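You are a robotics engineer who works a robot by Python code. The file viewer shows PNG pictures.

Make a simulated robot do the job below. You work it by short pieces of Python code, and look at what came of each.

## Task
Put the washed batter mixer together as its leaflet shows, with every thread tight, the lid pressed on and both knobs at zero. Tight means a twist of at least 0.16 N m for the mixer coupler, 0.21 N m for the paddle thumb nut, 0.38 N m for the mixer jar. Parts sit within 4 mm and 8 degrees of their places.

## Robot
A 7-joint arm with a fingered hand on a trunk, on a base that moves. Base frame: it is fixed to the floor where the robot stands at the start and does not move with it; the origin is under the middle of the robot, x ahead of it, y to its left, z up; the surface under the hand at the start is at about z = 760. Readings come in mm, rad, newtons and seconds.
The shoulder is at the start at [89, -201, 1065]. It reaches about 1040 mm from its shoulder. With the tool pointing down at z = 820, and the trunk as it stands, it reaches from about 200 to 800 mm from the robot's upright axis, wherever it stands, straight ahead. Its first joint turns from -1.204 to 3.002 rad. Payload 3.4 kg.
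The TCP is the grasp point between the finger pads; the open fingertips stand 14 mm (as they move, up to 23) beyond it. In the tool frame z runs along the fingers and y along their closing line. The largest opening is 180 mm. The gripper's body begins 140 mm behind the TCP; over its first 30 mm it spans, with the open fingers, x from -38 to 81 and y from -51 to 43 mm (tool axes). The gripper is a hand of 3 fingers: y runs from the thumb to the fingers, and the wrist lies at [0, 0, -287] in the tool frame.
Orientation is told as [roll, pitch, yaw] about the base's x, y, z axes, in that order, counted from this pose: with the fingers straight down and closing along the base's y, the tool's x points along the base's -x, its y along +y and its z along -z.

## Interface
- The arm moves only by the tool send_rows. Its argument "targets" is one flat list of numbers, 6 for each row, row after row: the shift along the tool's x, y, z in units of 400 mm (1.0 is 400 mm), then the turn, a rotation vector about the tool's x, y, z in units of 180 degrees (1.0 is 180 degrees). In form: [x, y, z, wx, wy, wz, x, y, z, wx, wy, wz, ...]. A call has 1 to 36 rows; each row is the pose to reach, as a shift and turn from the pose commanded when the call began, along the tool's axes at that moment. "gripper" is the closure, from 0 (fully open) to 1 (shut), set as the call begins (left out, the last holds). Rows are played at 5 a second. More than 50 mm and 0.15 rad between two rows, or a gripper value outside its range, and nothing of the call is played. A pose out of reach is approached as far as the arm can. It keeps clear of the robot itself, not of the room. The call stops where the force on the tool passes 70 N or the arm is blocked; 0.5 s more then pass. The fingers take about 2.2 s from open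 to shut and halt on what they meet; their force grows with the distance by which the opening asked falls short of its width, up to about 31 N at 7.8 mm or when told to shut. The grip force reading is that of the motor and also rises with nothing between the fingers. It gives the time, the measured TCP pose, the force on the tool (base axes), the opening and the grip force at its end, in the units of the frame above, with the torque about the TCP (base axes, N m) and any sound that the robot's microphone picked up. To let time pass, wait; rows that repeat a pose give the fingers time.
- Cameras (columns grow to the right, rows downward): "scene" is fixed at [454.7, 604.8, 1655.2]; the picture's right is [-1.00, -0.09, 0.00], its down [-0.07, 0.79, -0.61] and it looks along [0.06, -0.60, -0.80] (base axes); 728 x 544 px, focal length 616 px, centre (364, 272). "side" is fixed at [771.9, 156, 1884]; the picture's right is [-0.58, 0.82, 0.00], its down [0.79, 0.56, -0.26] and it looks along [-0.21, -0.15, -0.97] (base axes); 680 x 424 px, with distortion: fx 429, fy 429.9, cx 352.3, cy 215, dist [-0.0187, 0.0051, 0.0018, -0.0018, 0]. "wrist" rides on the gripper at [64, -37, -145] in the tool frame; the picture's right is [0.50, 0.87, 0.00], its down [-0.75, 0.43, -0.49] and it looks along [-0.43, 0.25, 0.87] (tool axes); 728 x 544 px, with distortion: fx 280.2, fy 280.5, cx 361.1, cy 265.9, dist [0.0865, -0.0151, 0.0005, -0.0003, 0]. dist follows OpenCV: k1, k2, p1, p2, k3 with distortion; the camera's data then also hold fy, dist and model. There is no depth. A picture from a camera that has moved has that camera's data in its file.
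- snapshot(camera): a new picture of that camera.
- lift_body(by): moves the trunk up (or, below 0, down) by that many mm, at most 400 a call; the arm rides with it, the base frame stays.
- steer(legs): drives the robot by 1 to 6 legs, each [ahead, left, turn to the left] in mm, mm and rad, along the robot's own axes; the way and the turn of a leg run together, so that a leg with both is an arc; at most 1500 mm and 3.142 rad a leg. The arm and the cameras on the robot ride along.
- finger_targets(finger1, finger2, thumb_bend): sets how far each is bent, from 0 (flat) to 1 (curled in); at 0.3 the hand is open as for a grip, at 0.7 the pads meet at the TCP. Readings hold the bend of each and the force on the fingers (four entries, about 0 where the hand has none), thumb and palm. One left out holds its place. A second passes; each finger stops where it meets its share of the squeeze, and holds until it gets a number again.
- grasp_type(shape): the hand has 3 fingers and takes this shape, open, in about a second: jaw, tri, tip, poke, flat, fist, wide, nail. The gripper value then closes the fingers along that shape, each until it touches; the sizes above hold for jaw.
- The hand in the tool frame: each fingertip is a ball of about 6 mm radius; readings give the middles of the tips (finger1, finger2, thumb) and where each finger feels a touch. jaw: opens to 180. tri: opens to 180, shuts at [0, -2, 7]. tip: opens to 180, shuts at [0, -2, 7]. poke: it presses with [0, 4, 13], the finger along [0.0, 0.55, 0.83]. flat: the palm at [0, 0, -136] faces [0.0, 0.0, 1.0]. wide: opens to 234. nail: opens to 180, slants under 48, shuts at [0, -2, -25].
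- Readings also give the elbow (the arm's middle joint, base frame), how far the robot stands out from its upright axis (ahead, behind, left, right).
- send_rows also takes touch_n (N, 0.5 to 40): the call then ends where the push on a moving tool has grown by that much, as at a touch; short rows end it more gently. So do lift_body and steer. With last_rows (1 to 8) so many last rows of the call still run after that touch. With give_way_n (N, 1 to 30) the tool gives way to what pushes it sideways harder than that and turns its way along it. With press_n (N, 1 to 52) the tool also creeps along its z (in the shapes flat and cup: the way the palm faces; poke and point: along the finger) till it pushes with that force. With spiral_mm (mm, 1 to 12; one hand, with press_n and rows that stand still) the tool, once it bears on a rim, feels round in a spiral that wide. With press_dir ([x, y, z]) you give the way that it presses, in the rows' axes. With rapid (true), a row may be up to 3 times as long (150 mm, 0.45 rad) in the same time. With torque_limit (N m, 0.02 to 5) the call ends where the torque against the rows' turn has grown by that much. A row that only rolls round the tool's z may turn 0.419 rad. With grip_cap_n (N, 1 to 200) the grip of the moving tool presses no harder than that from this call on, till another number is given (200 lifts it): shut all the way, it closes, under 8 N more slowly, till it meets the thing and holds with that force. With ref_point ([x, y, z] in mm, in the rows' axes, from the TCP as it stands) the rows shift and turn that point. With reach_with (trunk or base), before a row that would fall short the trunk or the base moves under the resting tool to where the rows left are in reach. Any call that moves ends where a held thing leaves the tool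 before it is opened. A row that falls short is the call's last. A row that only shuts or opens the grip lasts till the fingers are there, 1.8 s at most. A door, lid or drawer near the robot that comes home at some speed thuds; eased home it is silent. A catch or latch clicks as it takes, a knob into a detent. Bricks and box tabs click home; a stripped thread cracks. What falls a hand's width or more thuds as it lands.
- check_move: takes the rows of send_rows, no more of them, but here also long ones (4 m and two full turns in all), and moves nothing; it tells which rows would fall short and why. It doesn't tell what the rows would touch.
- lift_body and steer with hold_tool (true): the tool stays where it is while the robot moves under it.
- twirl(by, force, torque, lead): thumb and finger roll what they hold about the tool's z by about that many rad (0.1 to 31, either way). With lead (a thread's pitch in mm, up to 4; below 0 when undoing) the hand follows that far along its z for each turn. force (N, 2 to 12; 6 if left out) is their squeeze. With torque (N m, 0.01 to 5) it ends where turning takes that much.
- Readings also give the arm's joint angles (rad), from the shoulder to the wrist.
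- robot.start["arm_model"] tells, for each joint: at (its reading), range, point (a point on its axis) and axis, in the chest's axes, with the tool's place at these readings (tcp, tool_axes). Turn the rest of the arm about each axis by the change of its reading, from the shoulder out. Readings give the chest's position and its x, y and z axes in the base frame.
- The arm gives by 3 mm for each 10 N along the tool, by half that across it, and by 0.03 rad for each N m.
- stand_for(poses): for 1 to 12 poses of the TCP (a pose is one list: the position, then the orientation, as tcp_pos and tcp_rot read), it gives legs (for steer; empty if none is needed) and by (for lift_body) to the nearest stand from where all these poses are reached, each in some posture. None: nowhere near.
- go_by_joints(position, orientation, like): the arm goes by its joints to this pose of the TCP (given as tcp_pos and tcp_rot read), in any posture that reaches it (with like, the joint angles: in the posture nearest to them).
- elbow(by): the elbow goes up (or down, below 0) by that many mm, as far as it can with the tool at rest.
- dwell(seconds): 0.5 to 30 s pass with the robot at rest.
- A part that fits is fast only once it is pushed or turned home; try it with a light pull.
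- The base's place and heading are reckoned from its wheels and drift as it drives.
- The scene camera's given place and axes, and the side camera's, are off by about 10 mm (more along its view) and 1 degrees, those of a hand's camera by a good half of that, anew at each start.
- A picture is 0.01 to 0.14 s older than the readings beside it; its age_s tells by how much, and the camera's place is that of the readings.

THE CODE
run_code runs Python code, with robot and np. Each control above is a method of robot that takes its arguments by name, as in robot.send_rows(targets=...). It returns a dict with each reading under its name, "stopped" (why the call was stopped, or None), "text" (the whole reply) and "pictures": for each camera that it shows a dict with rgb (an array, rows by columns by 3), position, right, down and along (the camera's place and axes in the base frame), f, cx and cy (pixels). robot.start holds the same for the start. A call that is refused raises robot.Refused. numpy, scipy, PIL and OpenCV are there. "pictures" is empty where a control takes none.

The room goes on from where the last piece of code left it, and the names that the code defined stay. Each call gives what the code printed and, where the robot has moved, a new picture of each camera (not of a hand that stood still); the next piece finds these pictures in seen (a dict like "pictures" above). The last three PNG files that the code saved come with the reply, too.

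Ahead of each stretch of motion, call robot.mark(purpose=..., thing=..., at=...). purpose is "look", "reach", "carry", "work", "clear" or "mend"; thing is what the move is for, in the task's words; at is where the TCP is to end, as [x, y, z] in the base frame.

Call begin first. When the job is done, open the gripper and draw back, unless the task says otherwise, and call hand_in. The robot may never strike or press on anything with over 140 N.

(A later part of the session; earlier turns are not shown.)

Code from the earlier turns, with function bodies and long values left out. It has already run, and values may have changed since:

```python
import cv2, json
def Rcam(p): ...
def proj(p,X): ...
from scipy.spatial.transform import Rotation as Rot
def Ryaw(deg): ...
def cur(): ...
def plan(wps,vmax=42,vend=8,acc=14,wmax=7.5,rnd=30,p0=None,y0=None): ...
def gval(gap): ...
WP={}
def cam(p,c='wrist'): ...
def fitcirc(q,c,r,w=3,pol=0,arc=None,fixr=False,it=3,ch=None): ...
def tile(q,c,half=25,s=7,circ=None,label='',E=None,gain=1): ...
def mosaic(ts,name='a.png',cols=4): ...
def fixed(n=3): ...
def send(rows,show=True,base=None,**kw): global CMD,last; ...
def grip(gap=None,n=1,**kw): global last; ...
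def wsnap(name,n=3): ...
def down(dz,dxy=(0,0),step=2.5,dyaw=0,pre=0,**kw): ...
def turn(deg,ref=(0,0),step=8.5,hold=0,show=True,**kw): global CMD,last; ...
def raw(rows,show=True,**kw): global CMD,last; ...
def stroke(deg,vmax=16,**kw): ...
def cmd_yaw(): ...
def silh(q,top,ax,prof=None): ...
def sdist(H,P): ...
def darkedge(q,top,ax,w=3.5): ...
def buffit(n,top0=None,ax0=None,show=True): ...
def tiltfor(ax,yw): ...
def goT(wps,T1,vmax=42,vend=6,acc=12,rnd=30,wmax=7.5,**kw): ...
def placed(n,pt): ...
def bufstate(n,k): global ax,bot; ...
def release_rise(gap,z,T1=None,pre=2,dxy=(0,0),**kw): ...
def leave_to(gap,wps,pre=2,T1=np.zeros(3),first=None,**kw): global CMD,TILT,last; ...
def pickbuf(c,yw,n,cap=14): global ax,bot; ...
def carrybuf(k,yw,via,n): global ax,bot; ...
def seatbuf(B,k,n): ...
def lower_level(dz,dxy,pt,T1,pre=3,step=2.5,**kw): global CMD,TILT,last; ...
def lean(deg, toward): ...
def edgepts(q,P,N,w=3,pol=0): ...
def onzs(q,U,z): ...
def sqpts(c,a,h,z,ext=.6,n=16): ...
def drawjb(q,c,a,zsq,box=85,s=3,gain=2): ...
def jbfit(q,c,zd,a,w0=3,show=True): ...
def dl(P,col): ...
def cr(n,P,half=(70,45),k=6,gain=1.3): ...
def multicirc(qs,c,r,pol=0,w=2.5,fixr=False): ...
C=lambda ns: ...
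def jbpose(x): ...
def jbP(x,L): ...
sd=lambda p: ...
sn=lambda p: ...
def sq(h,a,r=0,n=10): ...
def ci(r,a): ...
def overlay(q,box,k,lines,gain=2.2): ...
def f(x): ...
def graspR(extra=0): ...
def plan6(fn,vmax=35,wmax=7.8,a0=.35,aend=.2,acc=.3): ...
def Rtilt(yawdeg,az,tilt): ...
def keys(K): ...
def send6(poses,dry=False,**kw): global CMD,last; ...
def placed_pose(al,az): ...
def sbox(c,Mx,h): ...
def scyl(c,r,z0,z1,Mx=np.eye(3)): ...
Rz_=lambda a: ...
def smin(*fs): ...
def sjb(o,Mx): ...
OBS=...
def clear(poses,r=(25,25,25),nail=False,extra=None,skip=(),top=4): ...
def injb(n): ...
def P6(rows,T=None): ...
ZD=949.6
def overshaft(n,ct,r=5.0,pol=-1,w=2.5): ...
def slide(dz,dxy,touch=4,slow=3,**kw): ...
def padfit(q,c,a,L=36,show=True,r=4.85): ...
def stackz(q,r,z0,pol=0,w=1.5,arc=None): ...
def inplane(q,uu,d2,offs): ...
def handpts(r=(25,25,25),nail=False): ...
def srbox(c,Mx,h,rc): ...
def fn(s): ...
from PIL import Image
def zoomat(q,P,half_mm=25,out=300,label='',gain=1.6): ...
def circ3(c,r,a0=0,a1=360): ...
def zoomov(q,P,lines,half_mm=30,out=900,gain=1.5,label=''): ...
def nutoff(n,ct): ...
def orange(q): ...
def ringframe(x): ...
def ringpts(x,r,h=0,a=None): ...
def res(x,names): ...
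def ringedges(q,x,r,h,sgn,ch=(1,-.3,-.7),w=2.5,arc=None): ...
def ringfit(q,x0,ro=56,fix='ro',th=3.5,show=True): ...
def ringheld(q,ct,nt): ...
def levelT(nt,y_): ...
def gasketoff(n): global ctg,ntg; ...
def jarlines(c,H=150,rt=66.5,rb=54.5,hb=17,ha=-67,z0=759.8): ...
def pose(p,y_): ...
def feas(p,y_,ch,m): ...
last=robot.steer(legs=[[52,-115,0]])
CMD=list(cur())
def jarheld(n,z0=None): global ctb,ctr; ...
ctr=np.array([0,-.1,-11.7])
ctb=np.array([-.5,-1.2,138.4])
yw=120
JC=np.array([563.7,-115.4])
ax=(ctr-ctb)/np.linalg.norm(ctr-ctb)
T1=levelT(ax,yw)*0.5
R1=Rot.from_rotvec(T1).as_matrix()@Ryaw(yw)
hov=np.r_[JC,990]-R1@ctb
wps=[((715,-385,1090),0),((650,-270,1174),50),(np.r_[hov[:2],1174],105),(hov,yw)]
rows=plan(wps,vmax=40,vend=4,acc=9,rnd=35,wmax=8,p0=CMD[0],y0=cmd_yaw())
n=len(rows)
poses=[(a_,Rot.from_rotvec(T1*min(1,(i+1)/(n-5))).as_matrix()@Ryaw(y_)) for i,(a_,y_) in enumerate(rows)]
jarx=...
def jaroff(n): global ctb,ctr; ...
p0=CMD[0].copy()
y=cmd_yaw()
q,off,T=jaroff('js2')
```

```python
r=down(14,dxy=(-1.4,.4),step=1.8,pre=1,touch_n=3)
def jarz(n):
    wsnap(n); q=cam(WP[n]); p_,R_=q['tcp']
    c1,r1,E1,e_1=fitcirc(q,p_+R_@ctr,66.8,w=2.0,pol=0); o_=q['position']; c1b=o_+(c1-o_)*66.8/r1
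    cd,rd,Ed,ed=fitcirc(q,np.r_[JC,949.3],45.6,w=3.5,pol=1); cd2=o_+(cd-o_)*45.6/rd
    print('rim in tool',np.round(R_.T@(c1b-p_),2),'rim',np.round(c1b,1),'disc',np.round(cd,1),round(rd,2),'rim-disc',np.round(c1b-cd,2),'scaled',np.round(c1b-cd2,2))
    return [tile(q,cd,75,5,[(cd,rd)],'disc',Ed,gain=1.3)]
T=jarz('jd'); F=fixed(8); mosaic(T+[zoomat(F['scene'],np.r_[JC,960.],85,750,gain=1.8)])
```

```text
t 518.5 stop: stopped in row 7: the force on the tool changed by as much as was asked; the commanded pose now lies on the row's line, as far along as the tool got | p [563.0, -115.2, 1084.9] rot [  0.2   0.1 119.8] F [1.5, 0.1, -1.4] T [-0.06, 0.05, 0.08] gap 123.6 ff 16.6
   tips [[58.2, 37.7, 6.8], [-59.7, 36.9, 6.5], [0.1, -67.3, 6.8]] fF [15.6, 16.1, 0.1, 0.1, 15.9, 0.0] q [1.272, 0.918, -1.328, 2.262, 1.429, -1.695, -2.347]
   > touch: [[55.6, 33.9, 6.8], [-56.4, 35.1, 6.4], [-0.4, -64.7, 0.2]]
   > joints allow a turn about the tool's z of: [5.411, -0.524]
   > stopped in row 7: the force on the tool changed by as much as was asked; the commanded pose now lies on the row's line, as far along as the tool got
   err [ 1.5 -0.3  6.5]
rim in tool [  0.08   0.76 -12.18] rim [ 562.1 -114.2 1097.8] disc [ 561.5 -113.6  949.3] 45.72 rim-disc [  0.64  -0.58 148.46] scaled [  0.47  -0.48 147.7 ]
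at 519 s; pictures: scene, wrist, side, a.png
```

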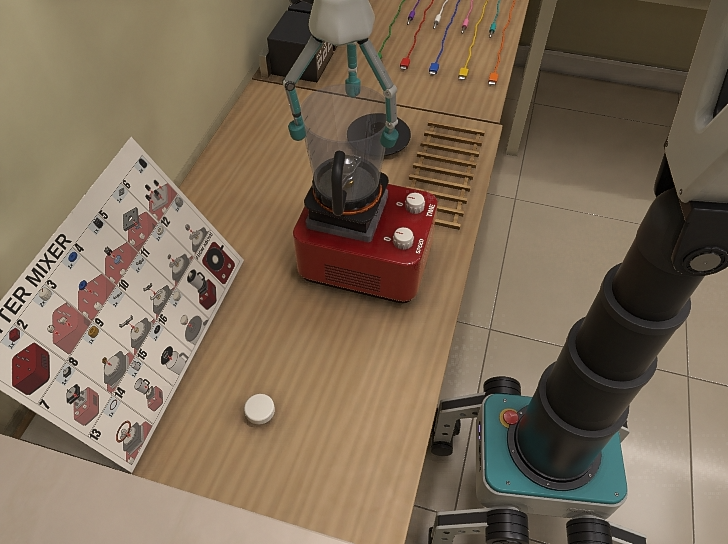

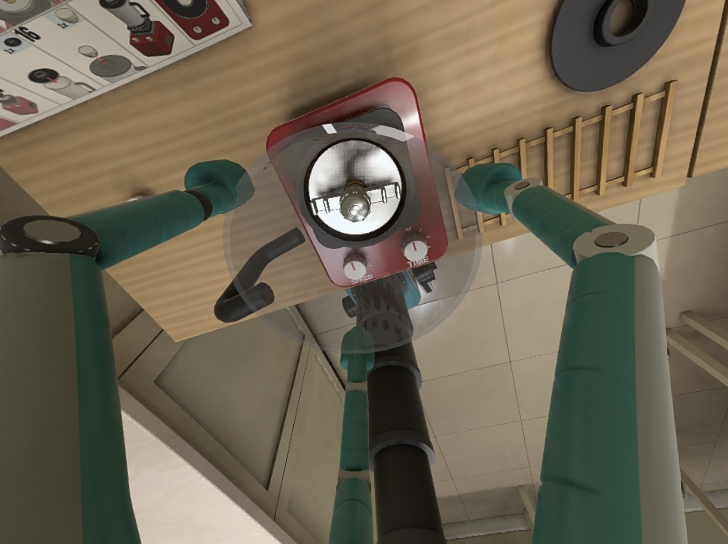

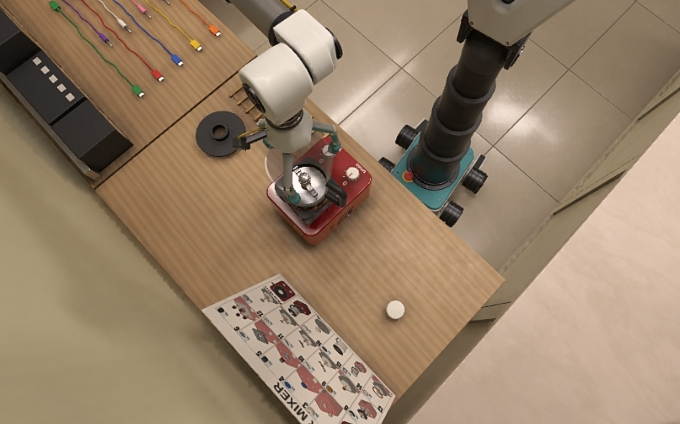

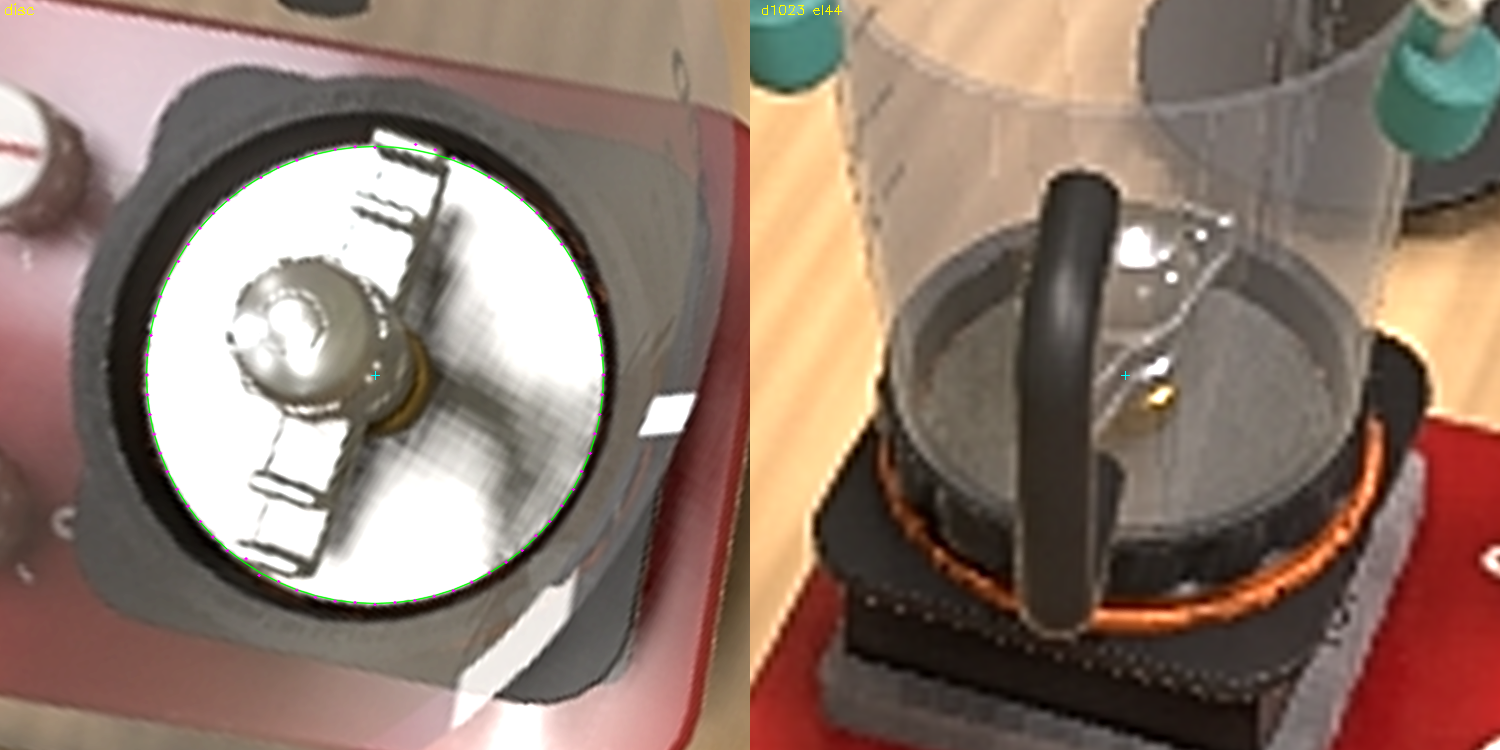

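```python
robot.mark(purpose="work",thing="mixer jar",at=(cur()[0]+[0,0,-5]).tolist())
r=stroke(300,vmax=11,press_n=4,torque_limit=0.22)
T=jarz('j1'); F=fixed(8); mosaic(T+[zoomat(F['scene'],np.r_[JC,960.],85,750,gain=1.8)])
```

```text
t 524.9 stop: None | p [562.5, -114.0, 1081.8] rot [  0.2  -0.1 180. ] F [3.2, 1.5, 1.0] T [-0.03, -0.02, 0.06] gap 124.1 ff 15.7
   tips [[59.2, 36.7, 6.9], [-59.7, 36.9, 6.5], [0.1, -67.3, 6.8]] fF [15.4, 15.0, 0.1, 0.0, 16.1, 0.1] q [1.0, 0.841, -1.025, 2.26, 1.332, -1.885, 2.854]
   > touch: [[55.7, 35.1, 6.6], [-56.0, 36.1, 7.1], [-0.6, -65.0, -0.1]]
   > joints allow a turn about the tool's z of: [0.175, -5.76]
rim in tool [  0.6    1.1  -12.48] rim [ 563.5 -114.5 1093.9] disc [ 562.8 -115.   949.3] 45.65 rim-disc [  0.71   0.51 144.64] scaled [  0.64   0.47 144.35]
at 525 s; pictures: scene, wrist, side, a.png
```

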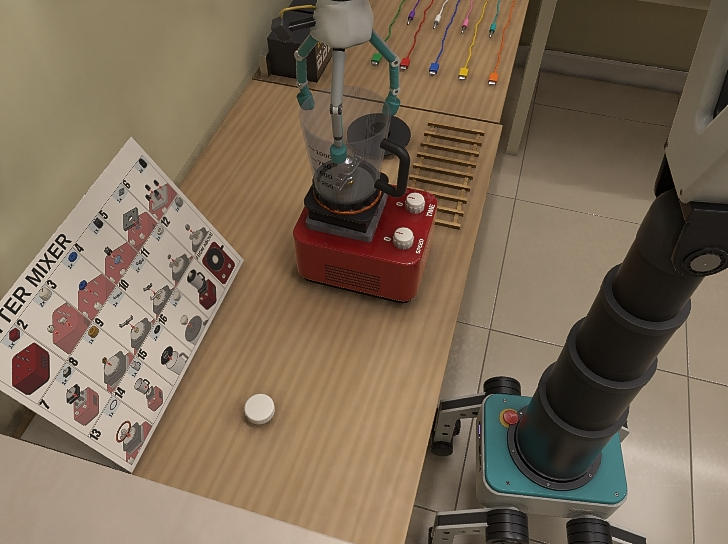

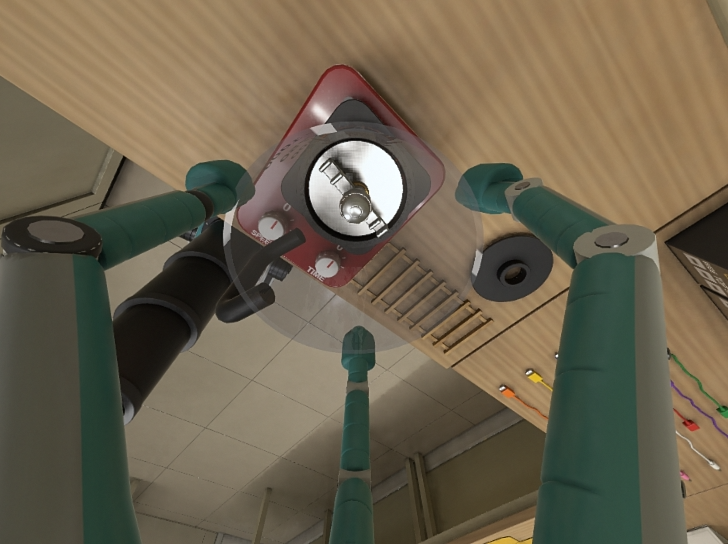

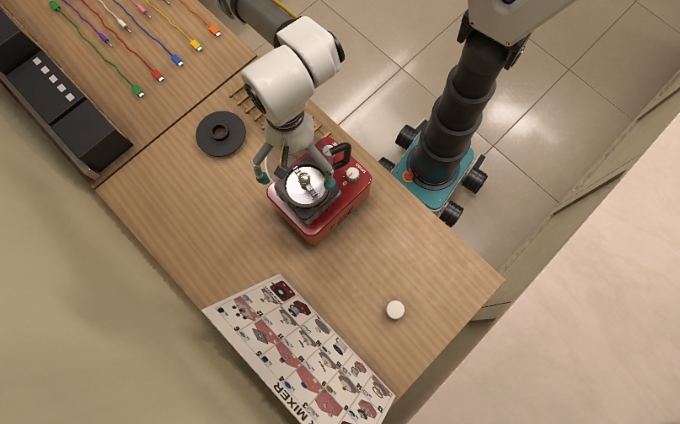

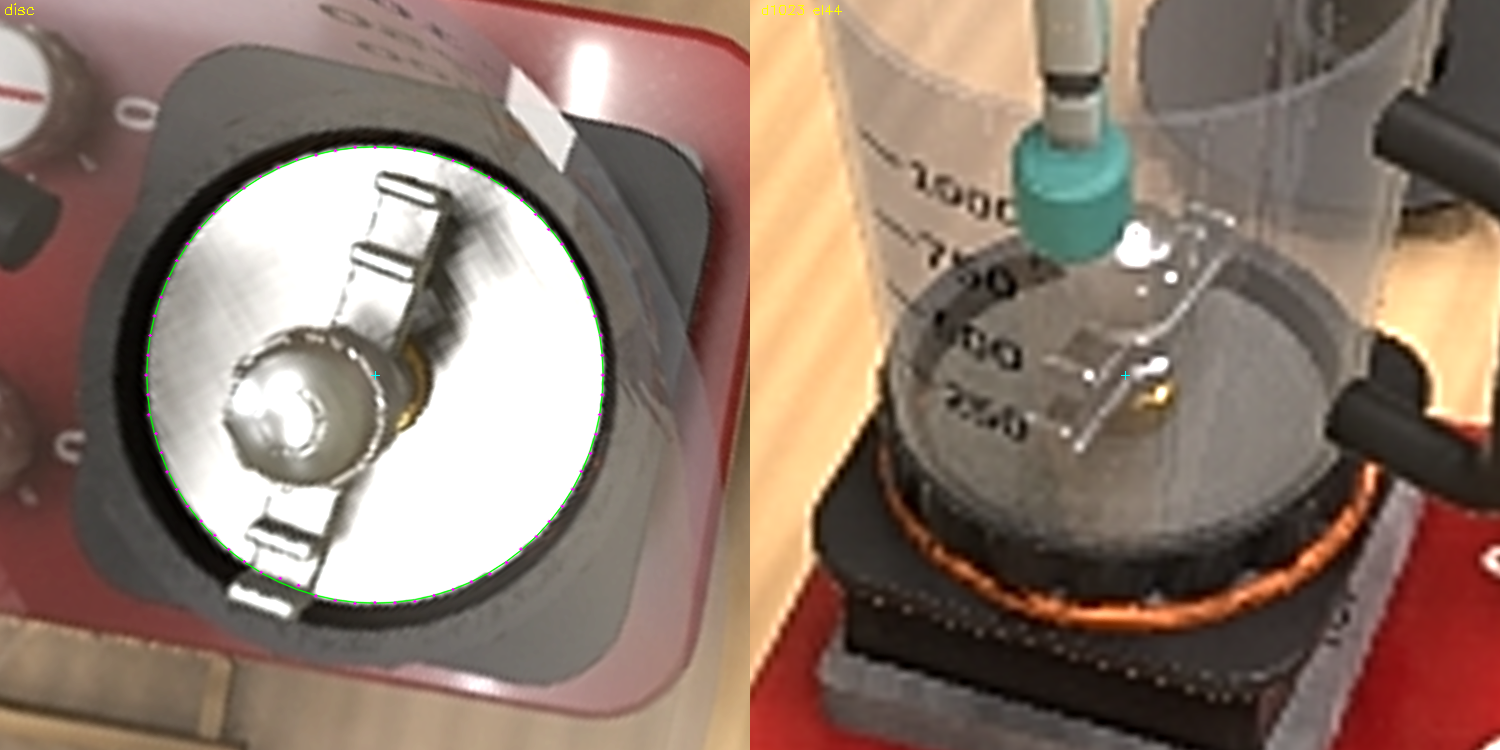

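```python
robot.mark(purpose="work",thing="mixer jar",at=(cur()[0]).tolist())
s_=np.array([.5,-.3]); rows=[[*s_/400,0,0,0,0],[*s_/400,-2/400,0,0,0],[*s_/400,-12/400,0,0,-4/180],[*s_/400,-24/400,0,0,-11/180],[*s_/400,-28/400,0,0,-19/180]]
n_=15; vv=np.r_[15,np.full(n_-3,23.),14,6]; A=19+np.cumsum(vv)*(326-19)/vv.sum(); print(np.diff(np.r_[19,A]).max())
rows+=[[*s_/400,-28/400,0,0,-a/180] for a in A]
print(robot.check_move(targets=[float(x_) for x_ in np.ravel(rows)])['text'][:200])
r=raw(rows,gripper=float(gval(152)))
wsnap('j2h'); q=cam(WP['j2h']); p_,R_=q['tcp']
c1,r1,E1,e_1=fitcirc(q,np.r_[JC,1094],66.8,w=3.0,pol=0); print(np.round(c1,1),r1,e_1,np.round(R_.T@(c1-p_),1))
im=tile(q,c1-[0,0,18],115,4,None,gain=1.5)
for d in [(.866,.5),(-.866,.5),(0,-1)]:
    for rr in (72,84):
        P=R_@np.array([d[0]*rr,d[1]*rr,0])+p_-c1; cv2.circle(im,(int((P[0]+115)*4),int((115-P[1])*4)),46,(0,255,0),1)
mosaic([im])
```

```text
22.70418006430873
every row is in reach
fingertips at the last pose, as now bent (base frame): [[592.0, -178.0, 1102.0], [494.0, -112.0, 1102.0], [601.0, -57.0, 1101.0]]
t 531.3 stop: None | p [563.3, -114.3, 1110.9] rot [  0.4  -0.1 146.3] F [0.2, 0.4, 0.5] T [0.0, -0.02, -0.02] gap 150.9 ff 0.0
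   tips [[71.3, 41.3, 6.8], [-71.3, 40.3, 6.7], [-1.1, -81.8, 7.8]] fF [0.0, 0.1, 0.0, 0.1, 0.1, 0.0] q [1.339, 0.918, -1.321, 2.264, 1.501, -1.717, -2.796]
   > joints allow a turn about the tool's z of: [5.76, -0.175]
[ 563.3 -115.5 1094. ] 67.45406016051061 0.09435378431537345 [ 1.3  1.1 16.8]
at 531 s; pictures: scene, wrist, side, a.png
```

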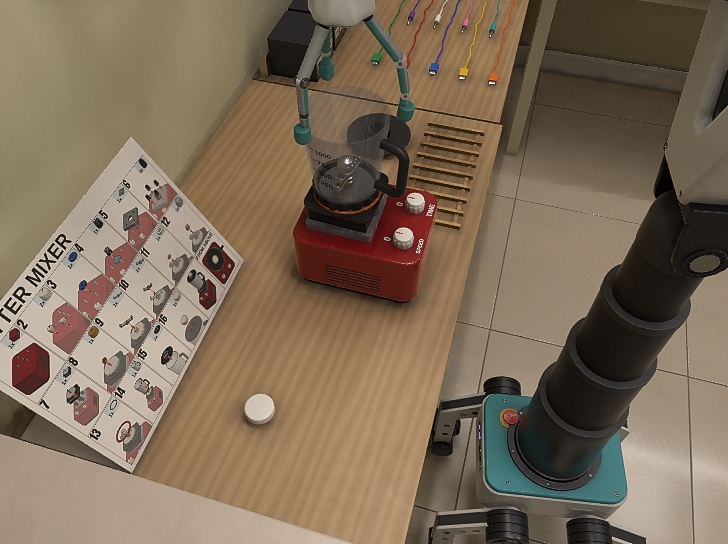

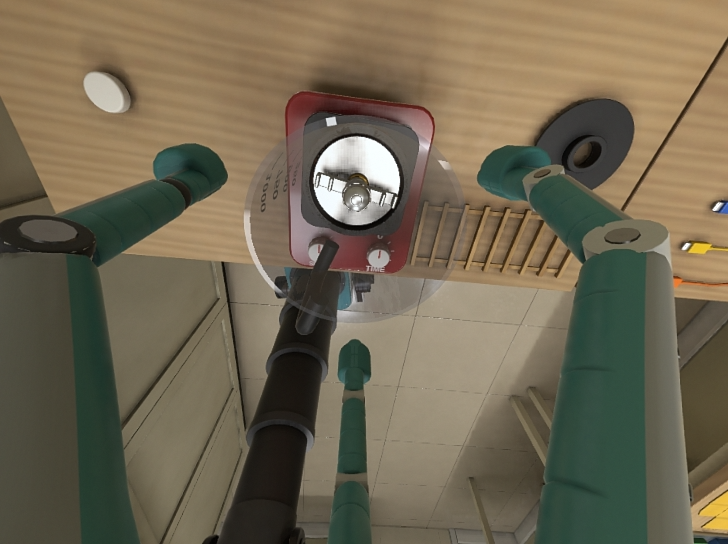

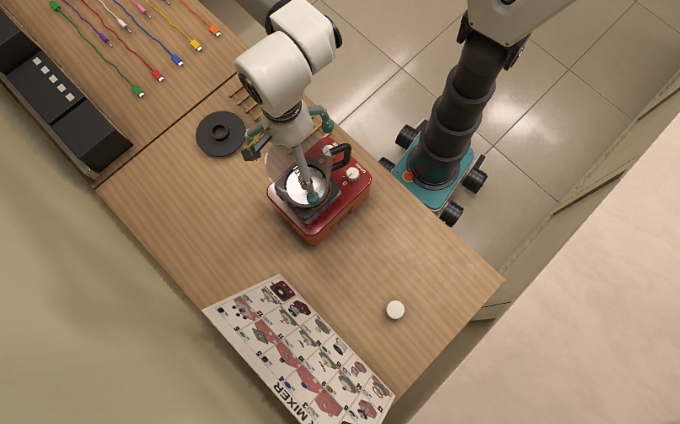

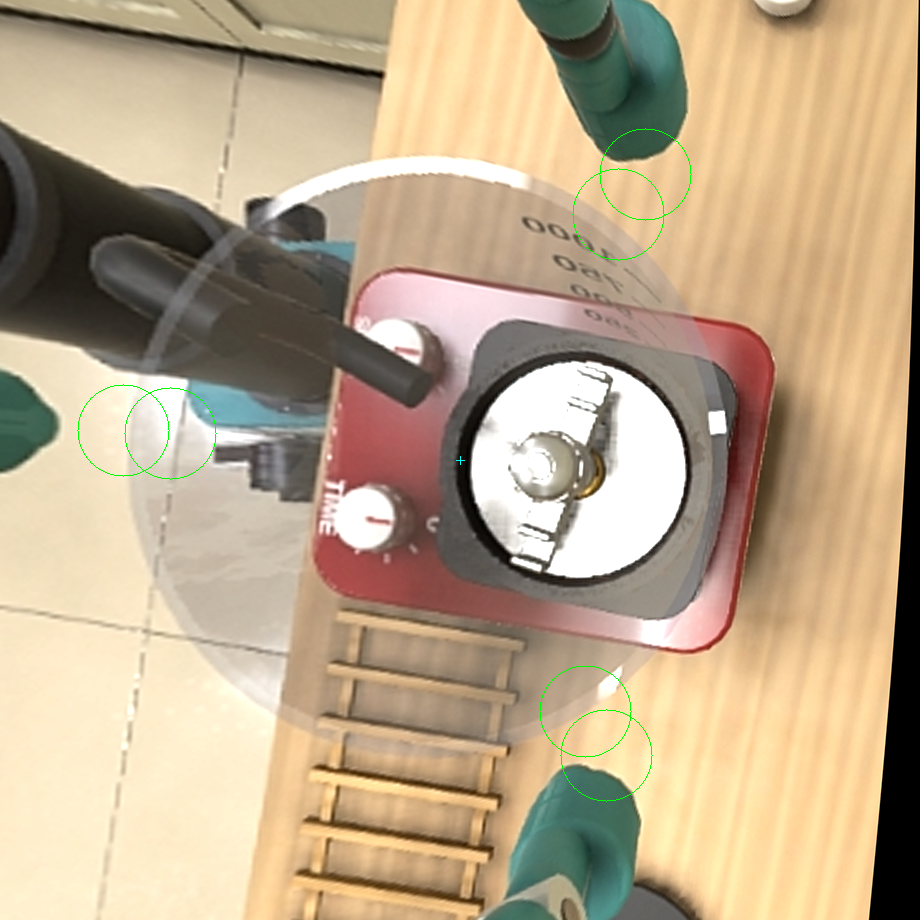

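```python
r=raw([[1.1*f/400,0,z/400,0,0,0] for f,z in ((.6,6),(1,16),(1,23),(1,25.5))],gripper=float(gval(144)))
r=grip(None,grip_cap_n=18)
T=jarz('j2g')
if np.abs(last['force']).max()<6:
    r=stroke(320,vmax=9.6,press_n=4,torque_limit=0.25)
    T+=jarz('j2'); F=fixed(8); T+=[zoomat(F['scene'],np.r_[JC,960.],85,750,gain=1.8)]
mosaic(T[-2:])
```

```text
t 532.6 stop: None | p [564.0, -113.9, 1084.5] rot [  0.3  -0.1 146.2] F [0.8, 0.4, 0.0] T [0.0, 0.02, -0.01] gap 143.8 ff 0.0
   tips [[68.2, 39.4, 6.3], [-68.0, 39.7, 7.3], [-0.4, -77.9, 6.3]] fF [0.0, 0.0, 0.0, 0.1, 0.0, 0.0] q [1.293, 0.92, -1.349, 2.257, 1.44, -1.682, -2.805]
   > joints allow a turn about the tool's z of: [5.76, -0.175]
t 534.1 stop: None | p [564.1, -113.8, 1084.1] rot [  0.4  -0.1 145.9] F [2.5, 1.5, -0.7] T [-0.11, 0.04, 0.0] gap 122.7 ff 18.0
   tips [[60.7, 35.4, 6.8], [-60.0, 35.2, 6.4], [0.5, -67.6, 7.0]] fF [16.9, 16.9, 0.0, 0.1, 19.1, 0.1] q [1.293, 0.918, -1.349, 2.257, 1.44, -1.684, -2.803]
   > mean force: [0.61, 0.14, -0.31]
   > touch: [[58.1, 33.7, 6.2], [-57.4, 34.0, 6.8], [-0.2, -65.0, 1.8]]
   > joints allow a turn about the tool's z of: [5.76, -0.175]
rim in tool [  1.01   1.56 -10.61] rim [ 563.3 -115.3 1093.8] disc [ 562.  -115.1  949.3] 45.63 rim-disc [  1.28  -0.18 144.46] scaled [  1.23  -0.18 144.28]
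t 536.0 stop: stopped in row 7: the torque grew by the amount asked; the commanded pose is now the measured one | p [565.2, -115.2, 1082.3] rot [  0.5  -0.1 101.2] F [2.9, -0.8, 1.2] T [0.02, 0.03, -0.32] gap 122.4 ff 17.4
   tips [[58.1, 37.1, 7.7], [-62.2, 33.5, 6.4], [0.5, -67.6, 7.0]] fF [15.6, 20.0, 0.1, 0.0, 18.9, 0.0] q [1.251, 0.915, -1.304, 2.251, 1.431, -1.707, -2.032]
   > touch: [[55.1, 35.7, 7.0], [-59.0, 31.6, 6.6], [-0.2, -65.3, 0.9]]
   > joints allow a turn about the tool's z of: [5.061, -0.873]
   > stopped in row 7: the torque grew by the amount asked; the commanded pose is now the measured one
rim in tool [ -0.18   1.45 -10.93] rim [ 563.8 -114.6 1093.5] disc [ 563.2 -113.2  949.3] 45.67 rim-disc [  0.68  -1.39 144.25] scaled [  0.61  -1.3  143.84]
at 536 s; pictures: scene, wrist, side, a.png
```

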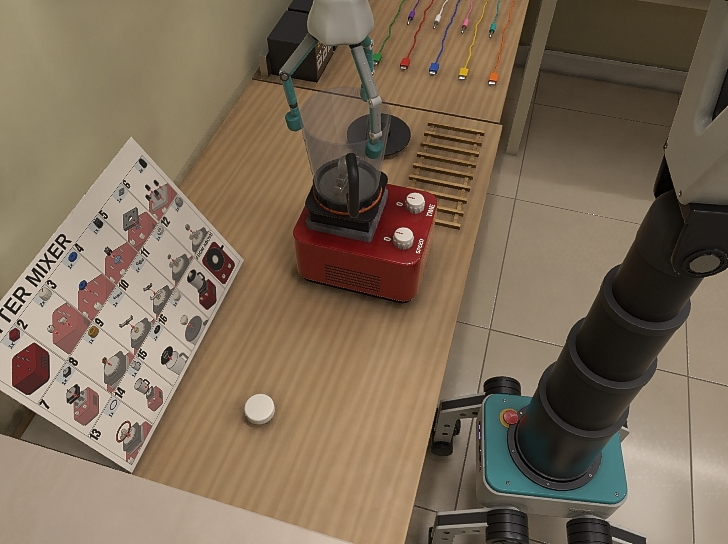

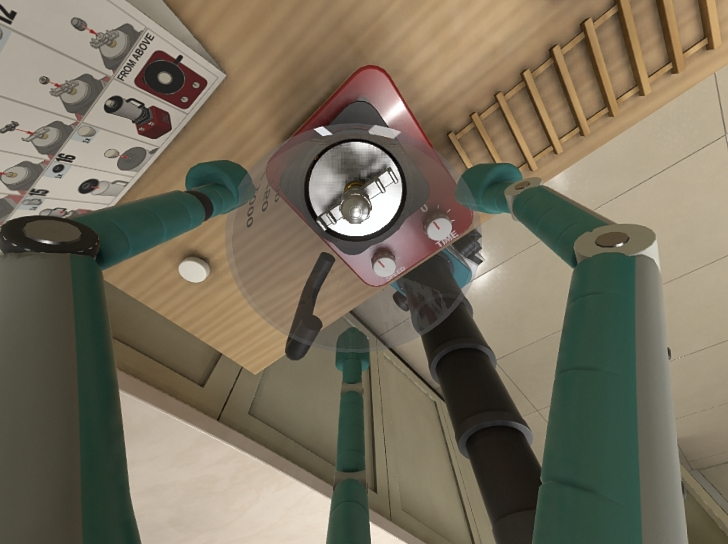

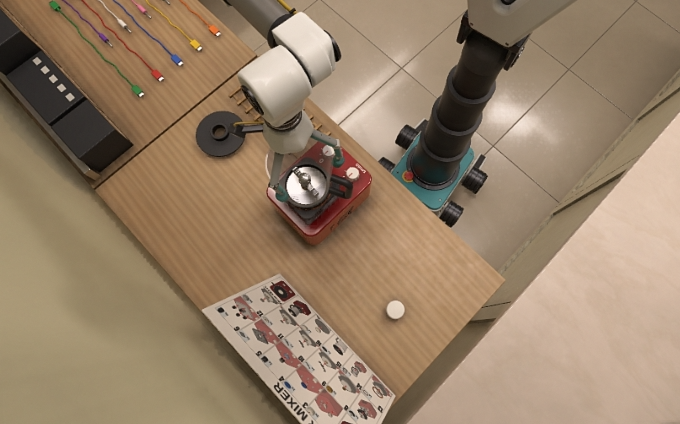

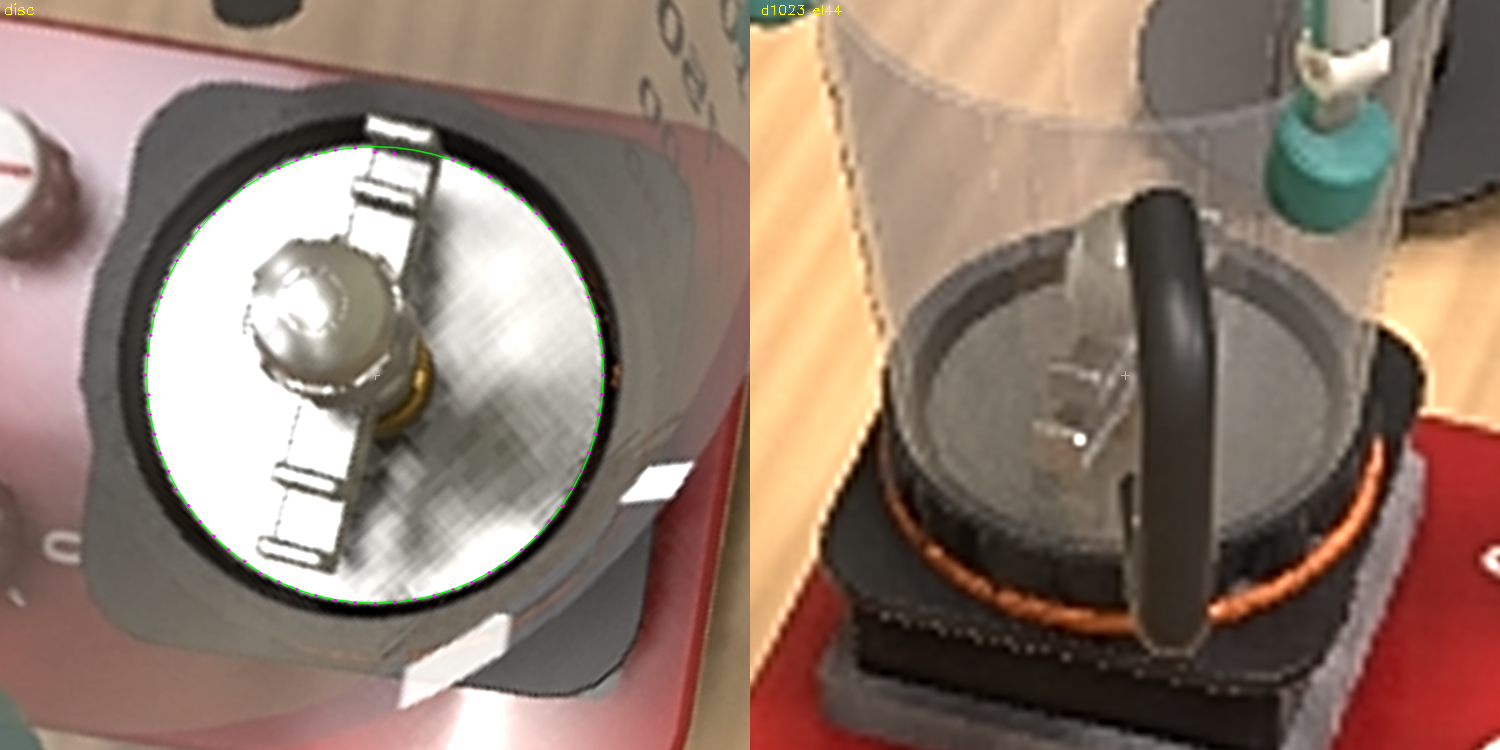

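```python
x,im=jbfit(cam(WP['j2']),JC,ZD,-7)
def best_view(P,names):
    L=[]
    for n in names:
        q=cam(WP[n]); Xc=Rcam(q)@(P-q['position'])
        if Xc[2]<50: continue
        c=proj(q,P)[0]
        if 40<c[0]<690 and 40<c[1]<505 and abs(Xc[0]/Xc[2])<1.2 and abs(Xc[1]/Xc[2])<.9: L.append((np.linalg.norm(Xc),n))
    return sorted(L)
for n,box in (('w_on2',(400,300,560,480)),('gd',(400,280,560,480))):
    im=WP[n]['rgb'][box[1]:box[3],box[0]:box[2]]; im=np.clip(im[::-1,::-1]*1.4,0,255).astype(np.uint8); Image.fromarray(im).resize((im.shape[1]*6,im.shape[0]*6),Image.LANCZOS).save(n+'.png')
im=WP['nut13']['rgb'][0:220,500:728]; Image.fromarray(np.clip(np.rot90(im,1)*1.4,0,255).astype(np.uint8)).resize((220*5,228*5),Image.LANCZOS).save('l3.png')
```

```text
jar base [ 563.25 -113.21  949.61   -7.59] res 0.1 70 58
at 536 s; pictures: w_on2.png, gd.png, l3.png
```

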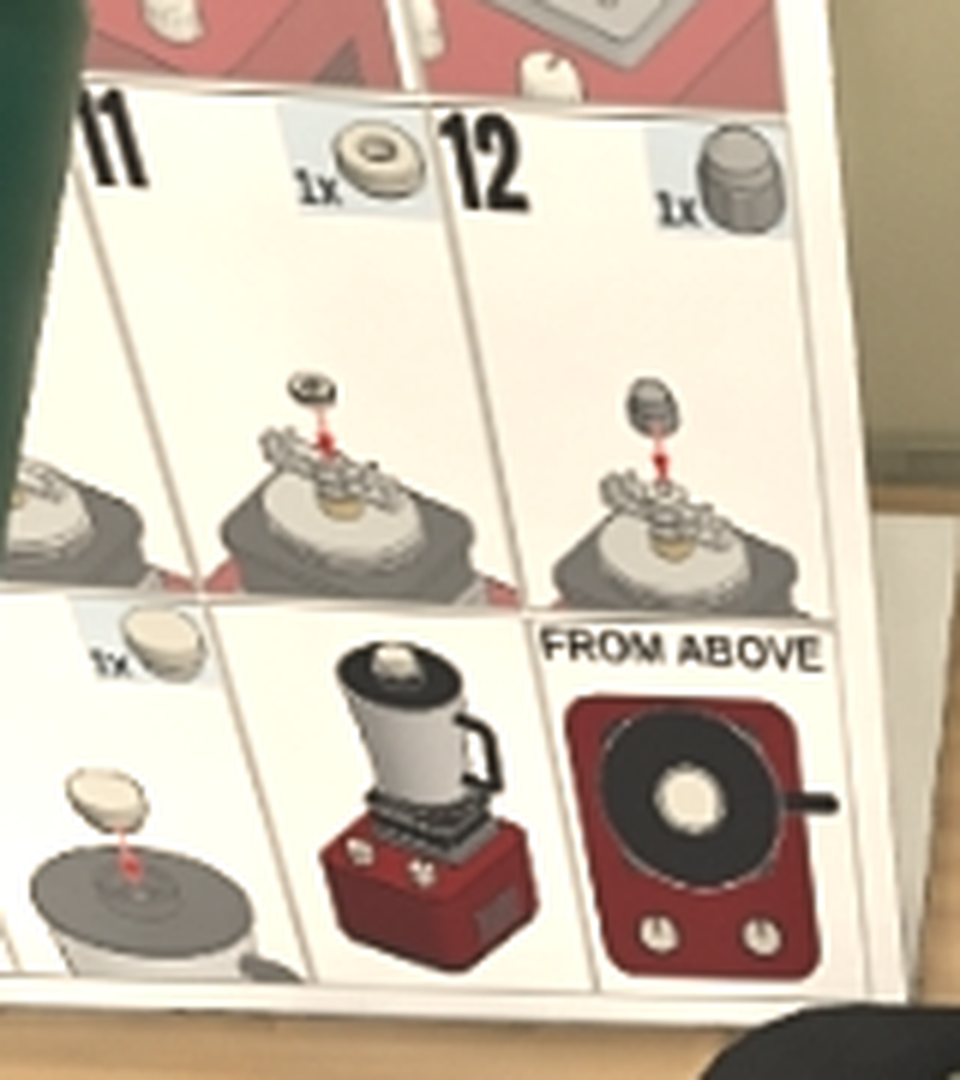

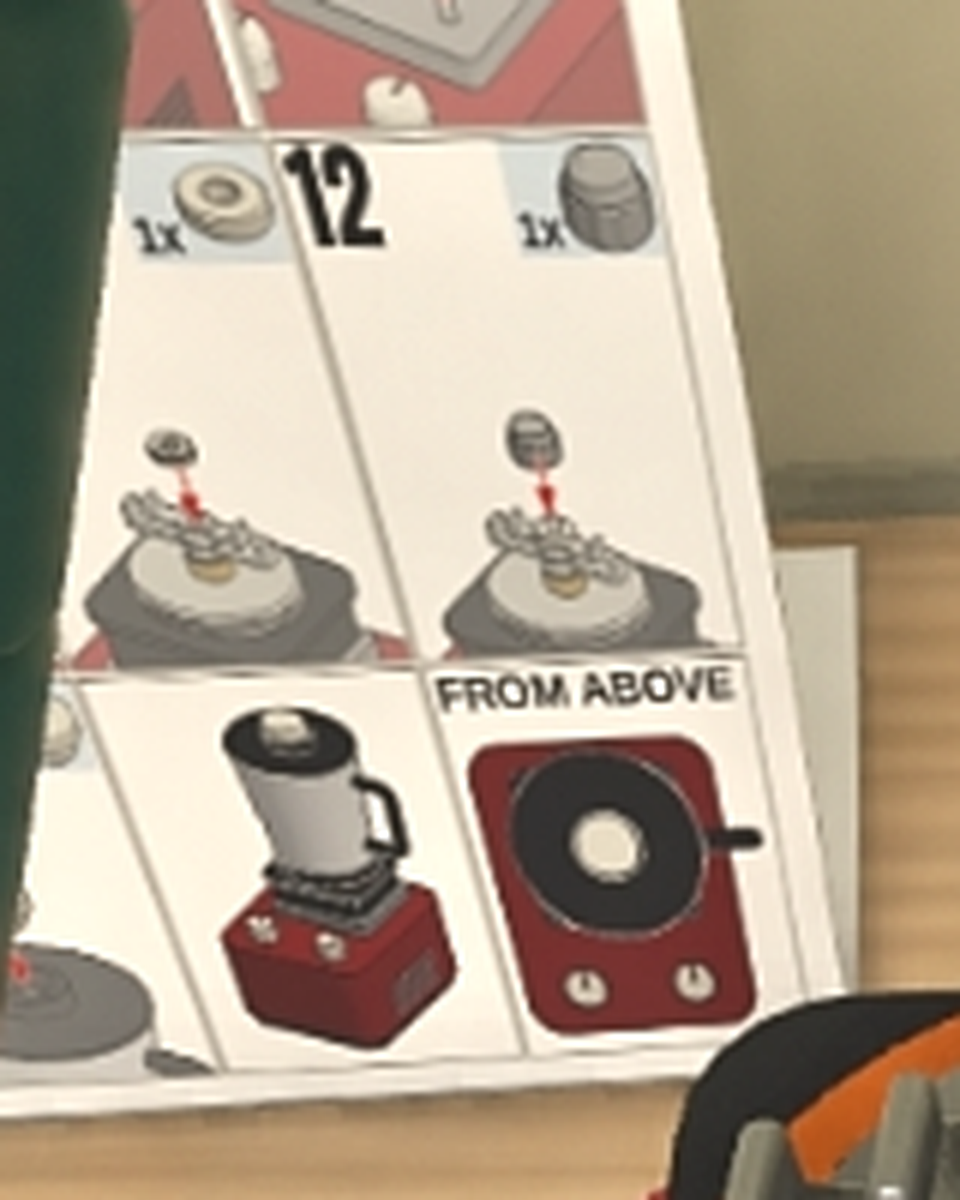

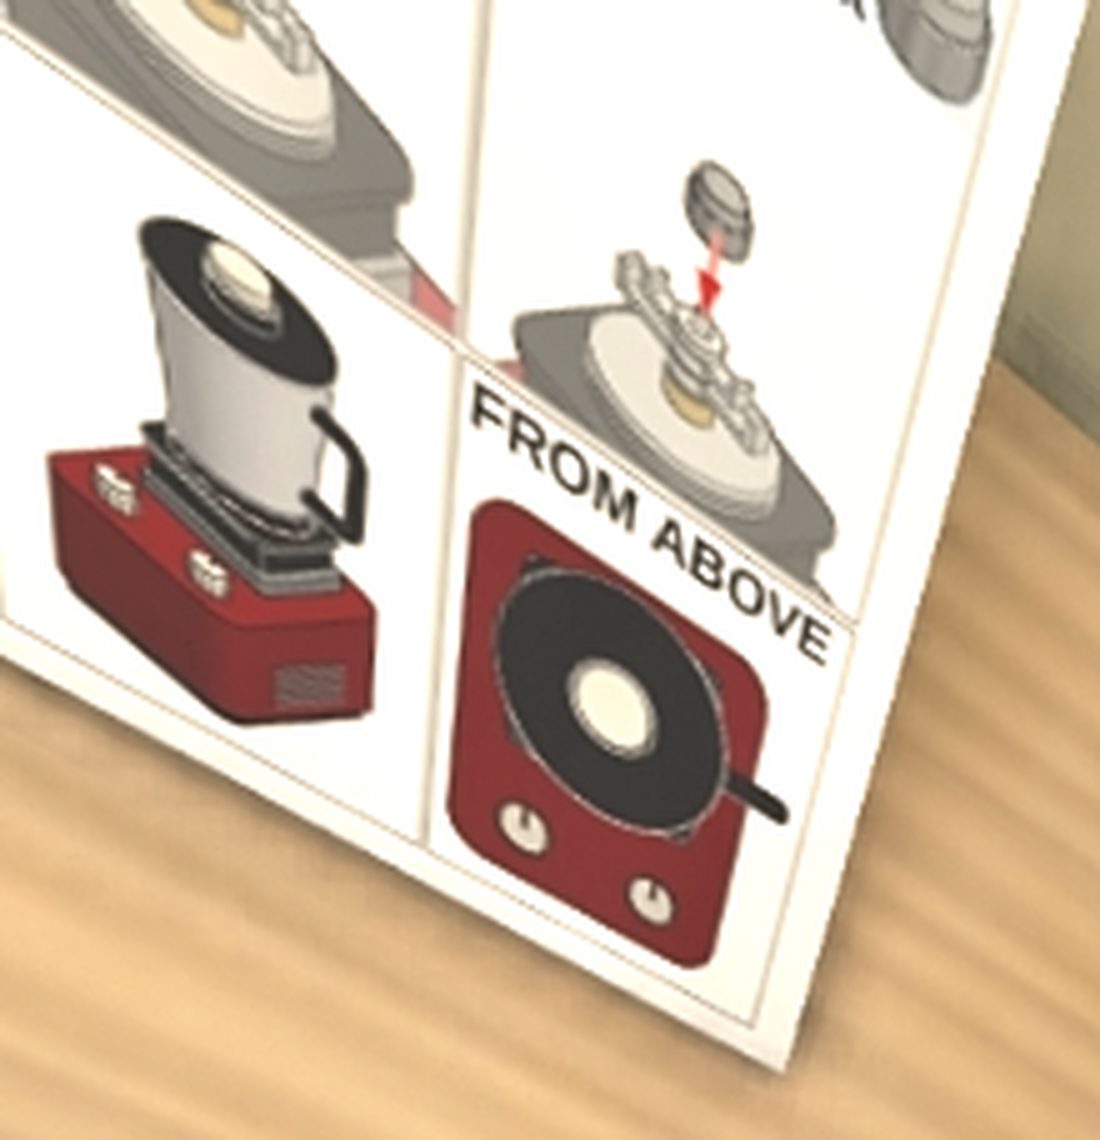

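```python
r=turn(10,step=2,torque_limit=0.7,hold=1)
T=jarz('j3'); x,im=jbfit(cam(WP['j3']),JC,ZD,-11)
```

```text
t 537.5 stop: None | p [566.0, -114.6, 1082.9] rot [ 0.6 -0.1 92.2] F [1.7, 0.3, 0.6] T [-0.02, -0.04, 0.58] gap 122.1 ff 17.6
   tips [[61.3, 33.6, 6.9], [-58.5, 37.0, 7.0], [-0.9, -67.1, 7.6]] fF [19.3, 16.7, 0.0, 0.0, 17.4, 0.1] q [1.244, 0.911, -1.295, 2.25, 1.429, -1.71, -1.874]
   > touch: [[58.9, 33.6, 6.9], [-54.5, 34.7, 8.1], [-0.6, -63.7, 0.5]]
   > joints allow a turn about the tool's z of: [4.887, -1.047]
rim in tool [  1.82   1.8  -11.23] rim [ 563.8 -114.9 1093.3] disc [ 563.  -113.7  949.3] 45.65 rim-disc [  0.78  -1.16 144.02] scaled [  0.73  -1.09 143.7 ]
jar base [ 563.03 -113.71  949.39  -12.94] res 0.1 70 56
at 537 s; pictures: scene, wrist, side
```

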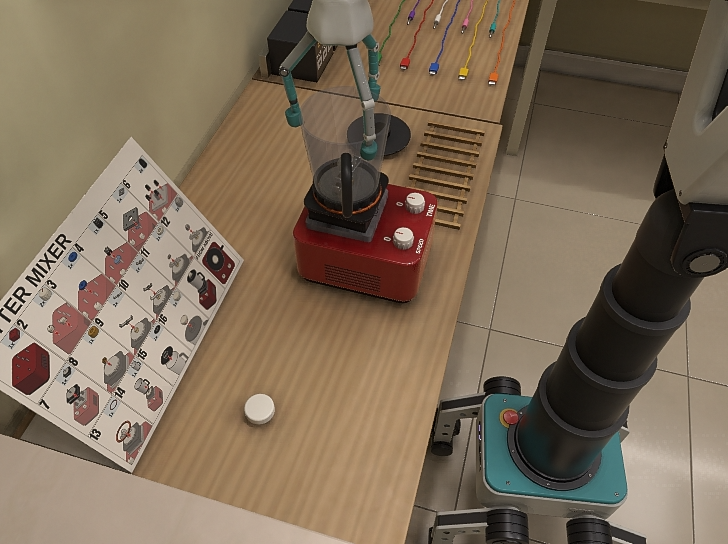

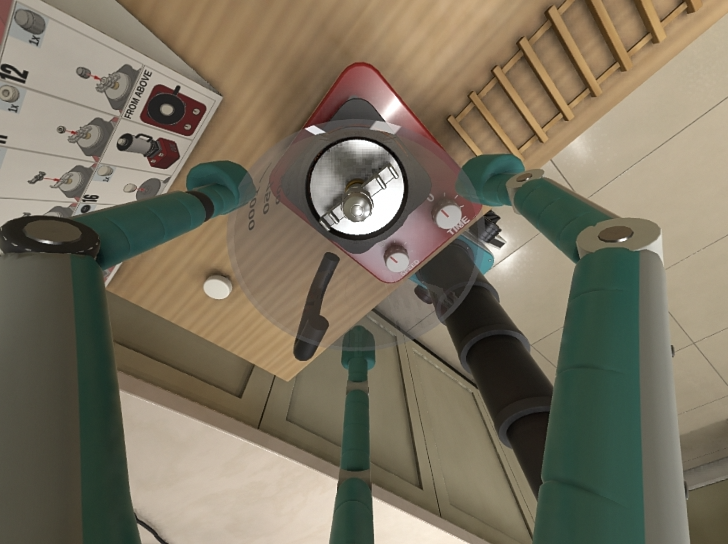

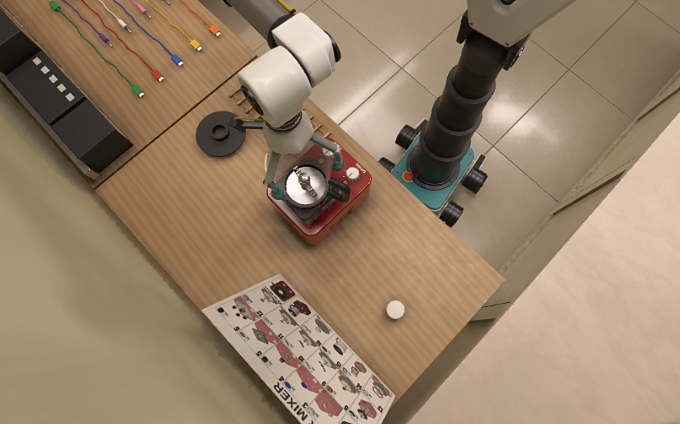

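```python
r=turn(-6,step=2)
T=jarz('j4'); x,im=jbfit(cam(WP['j4']),JC,ZD,-10)
F=fixed(10); LID=np.array([538.4,-458,775.])
T=[zoomat(F['scene'],np.r_[JC,945.],70,640,gain=1.8),zoomat(F['scene'],LID,85,640,gain=2.2),zoomat(F['side'],LID,85,640,gain=2.2)]+[zoomat(cam(WP[n]),LID,85,640,gain=2.5,label=n) for n in ('gl','nut13','js')]
mosaic(T,cols=3)
```

```text
t 538.6 stop: None | p [565.0, -114.0, 1083.1] rot [ 0.4  0.  97.2] F [0.4, -1.0, 0.5] T [0.01, 0.07, -0.02] gap 122.4 ff 17.4
   tips [[59.2, 37.6, 6.7], [-60.8, 35.2, 7.1], [-0.9, -67.1, 7.6]] fF [16.6, 19.4, 0.1, 0.1, 17.3, 0.0] q [1.248, 0.911, -1.297, 2.253, 1.429, -1.712, -1.958]
   > touch: [[56.3, 35.5, 6.3], [-58.9, 33.5, 7.6], [0.2, -63.8, 1.0]]
   > joints allow a turn about the tool's z of: [4.887, -1.047]
rim in tool [ -0.29   2.06 -10.94] rim [ 562.4 -113.3 1094.4] disc [ 561.7 -111.7  949.3] 45.78 rim-disc [  0.71  -1.59 145.09] scaled [  0.53  -1.35 143.99]
jar base [ 561.85 -111.93  950.29  -10.22] res 0.11 71 55
at 539 s; pictures: scene, wrist, side, a.png
```

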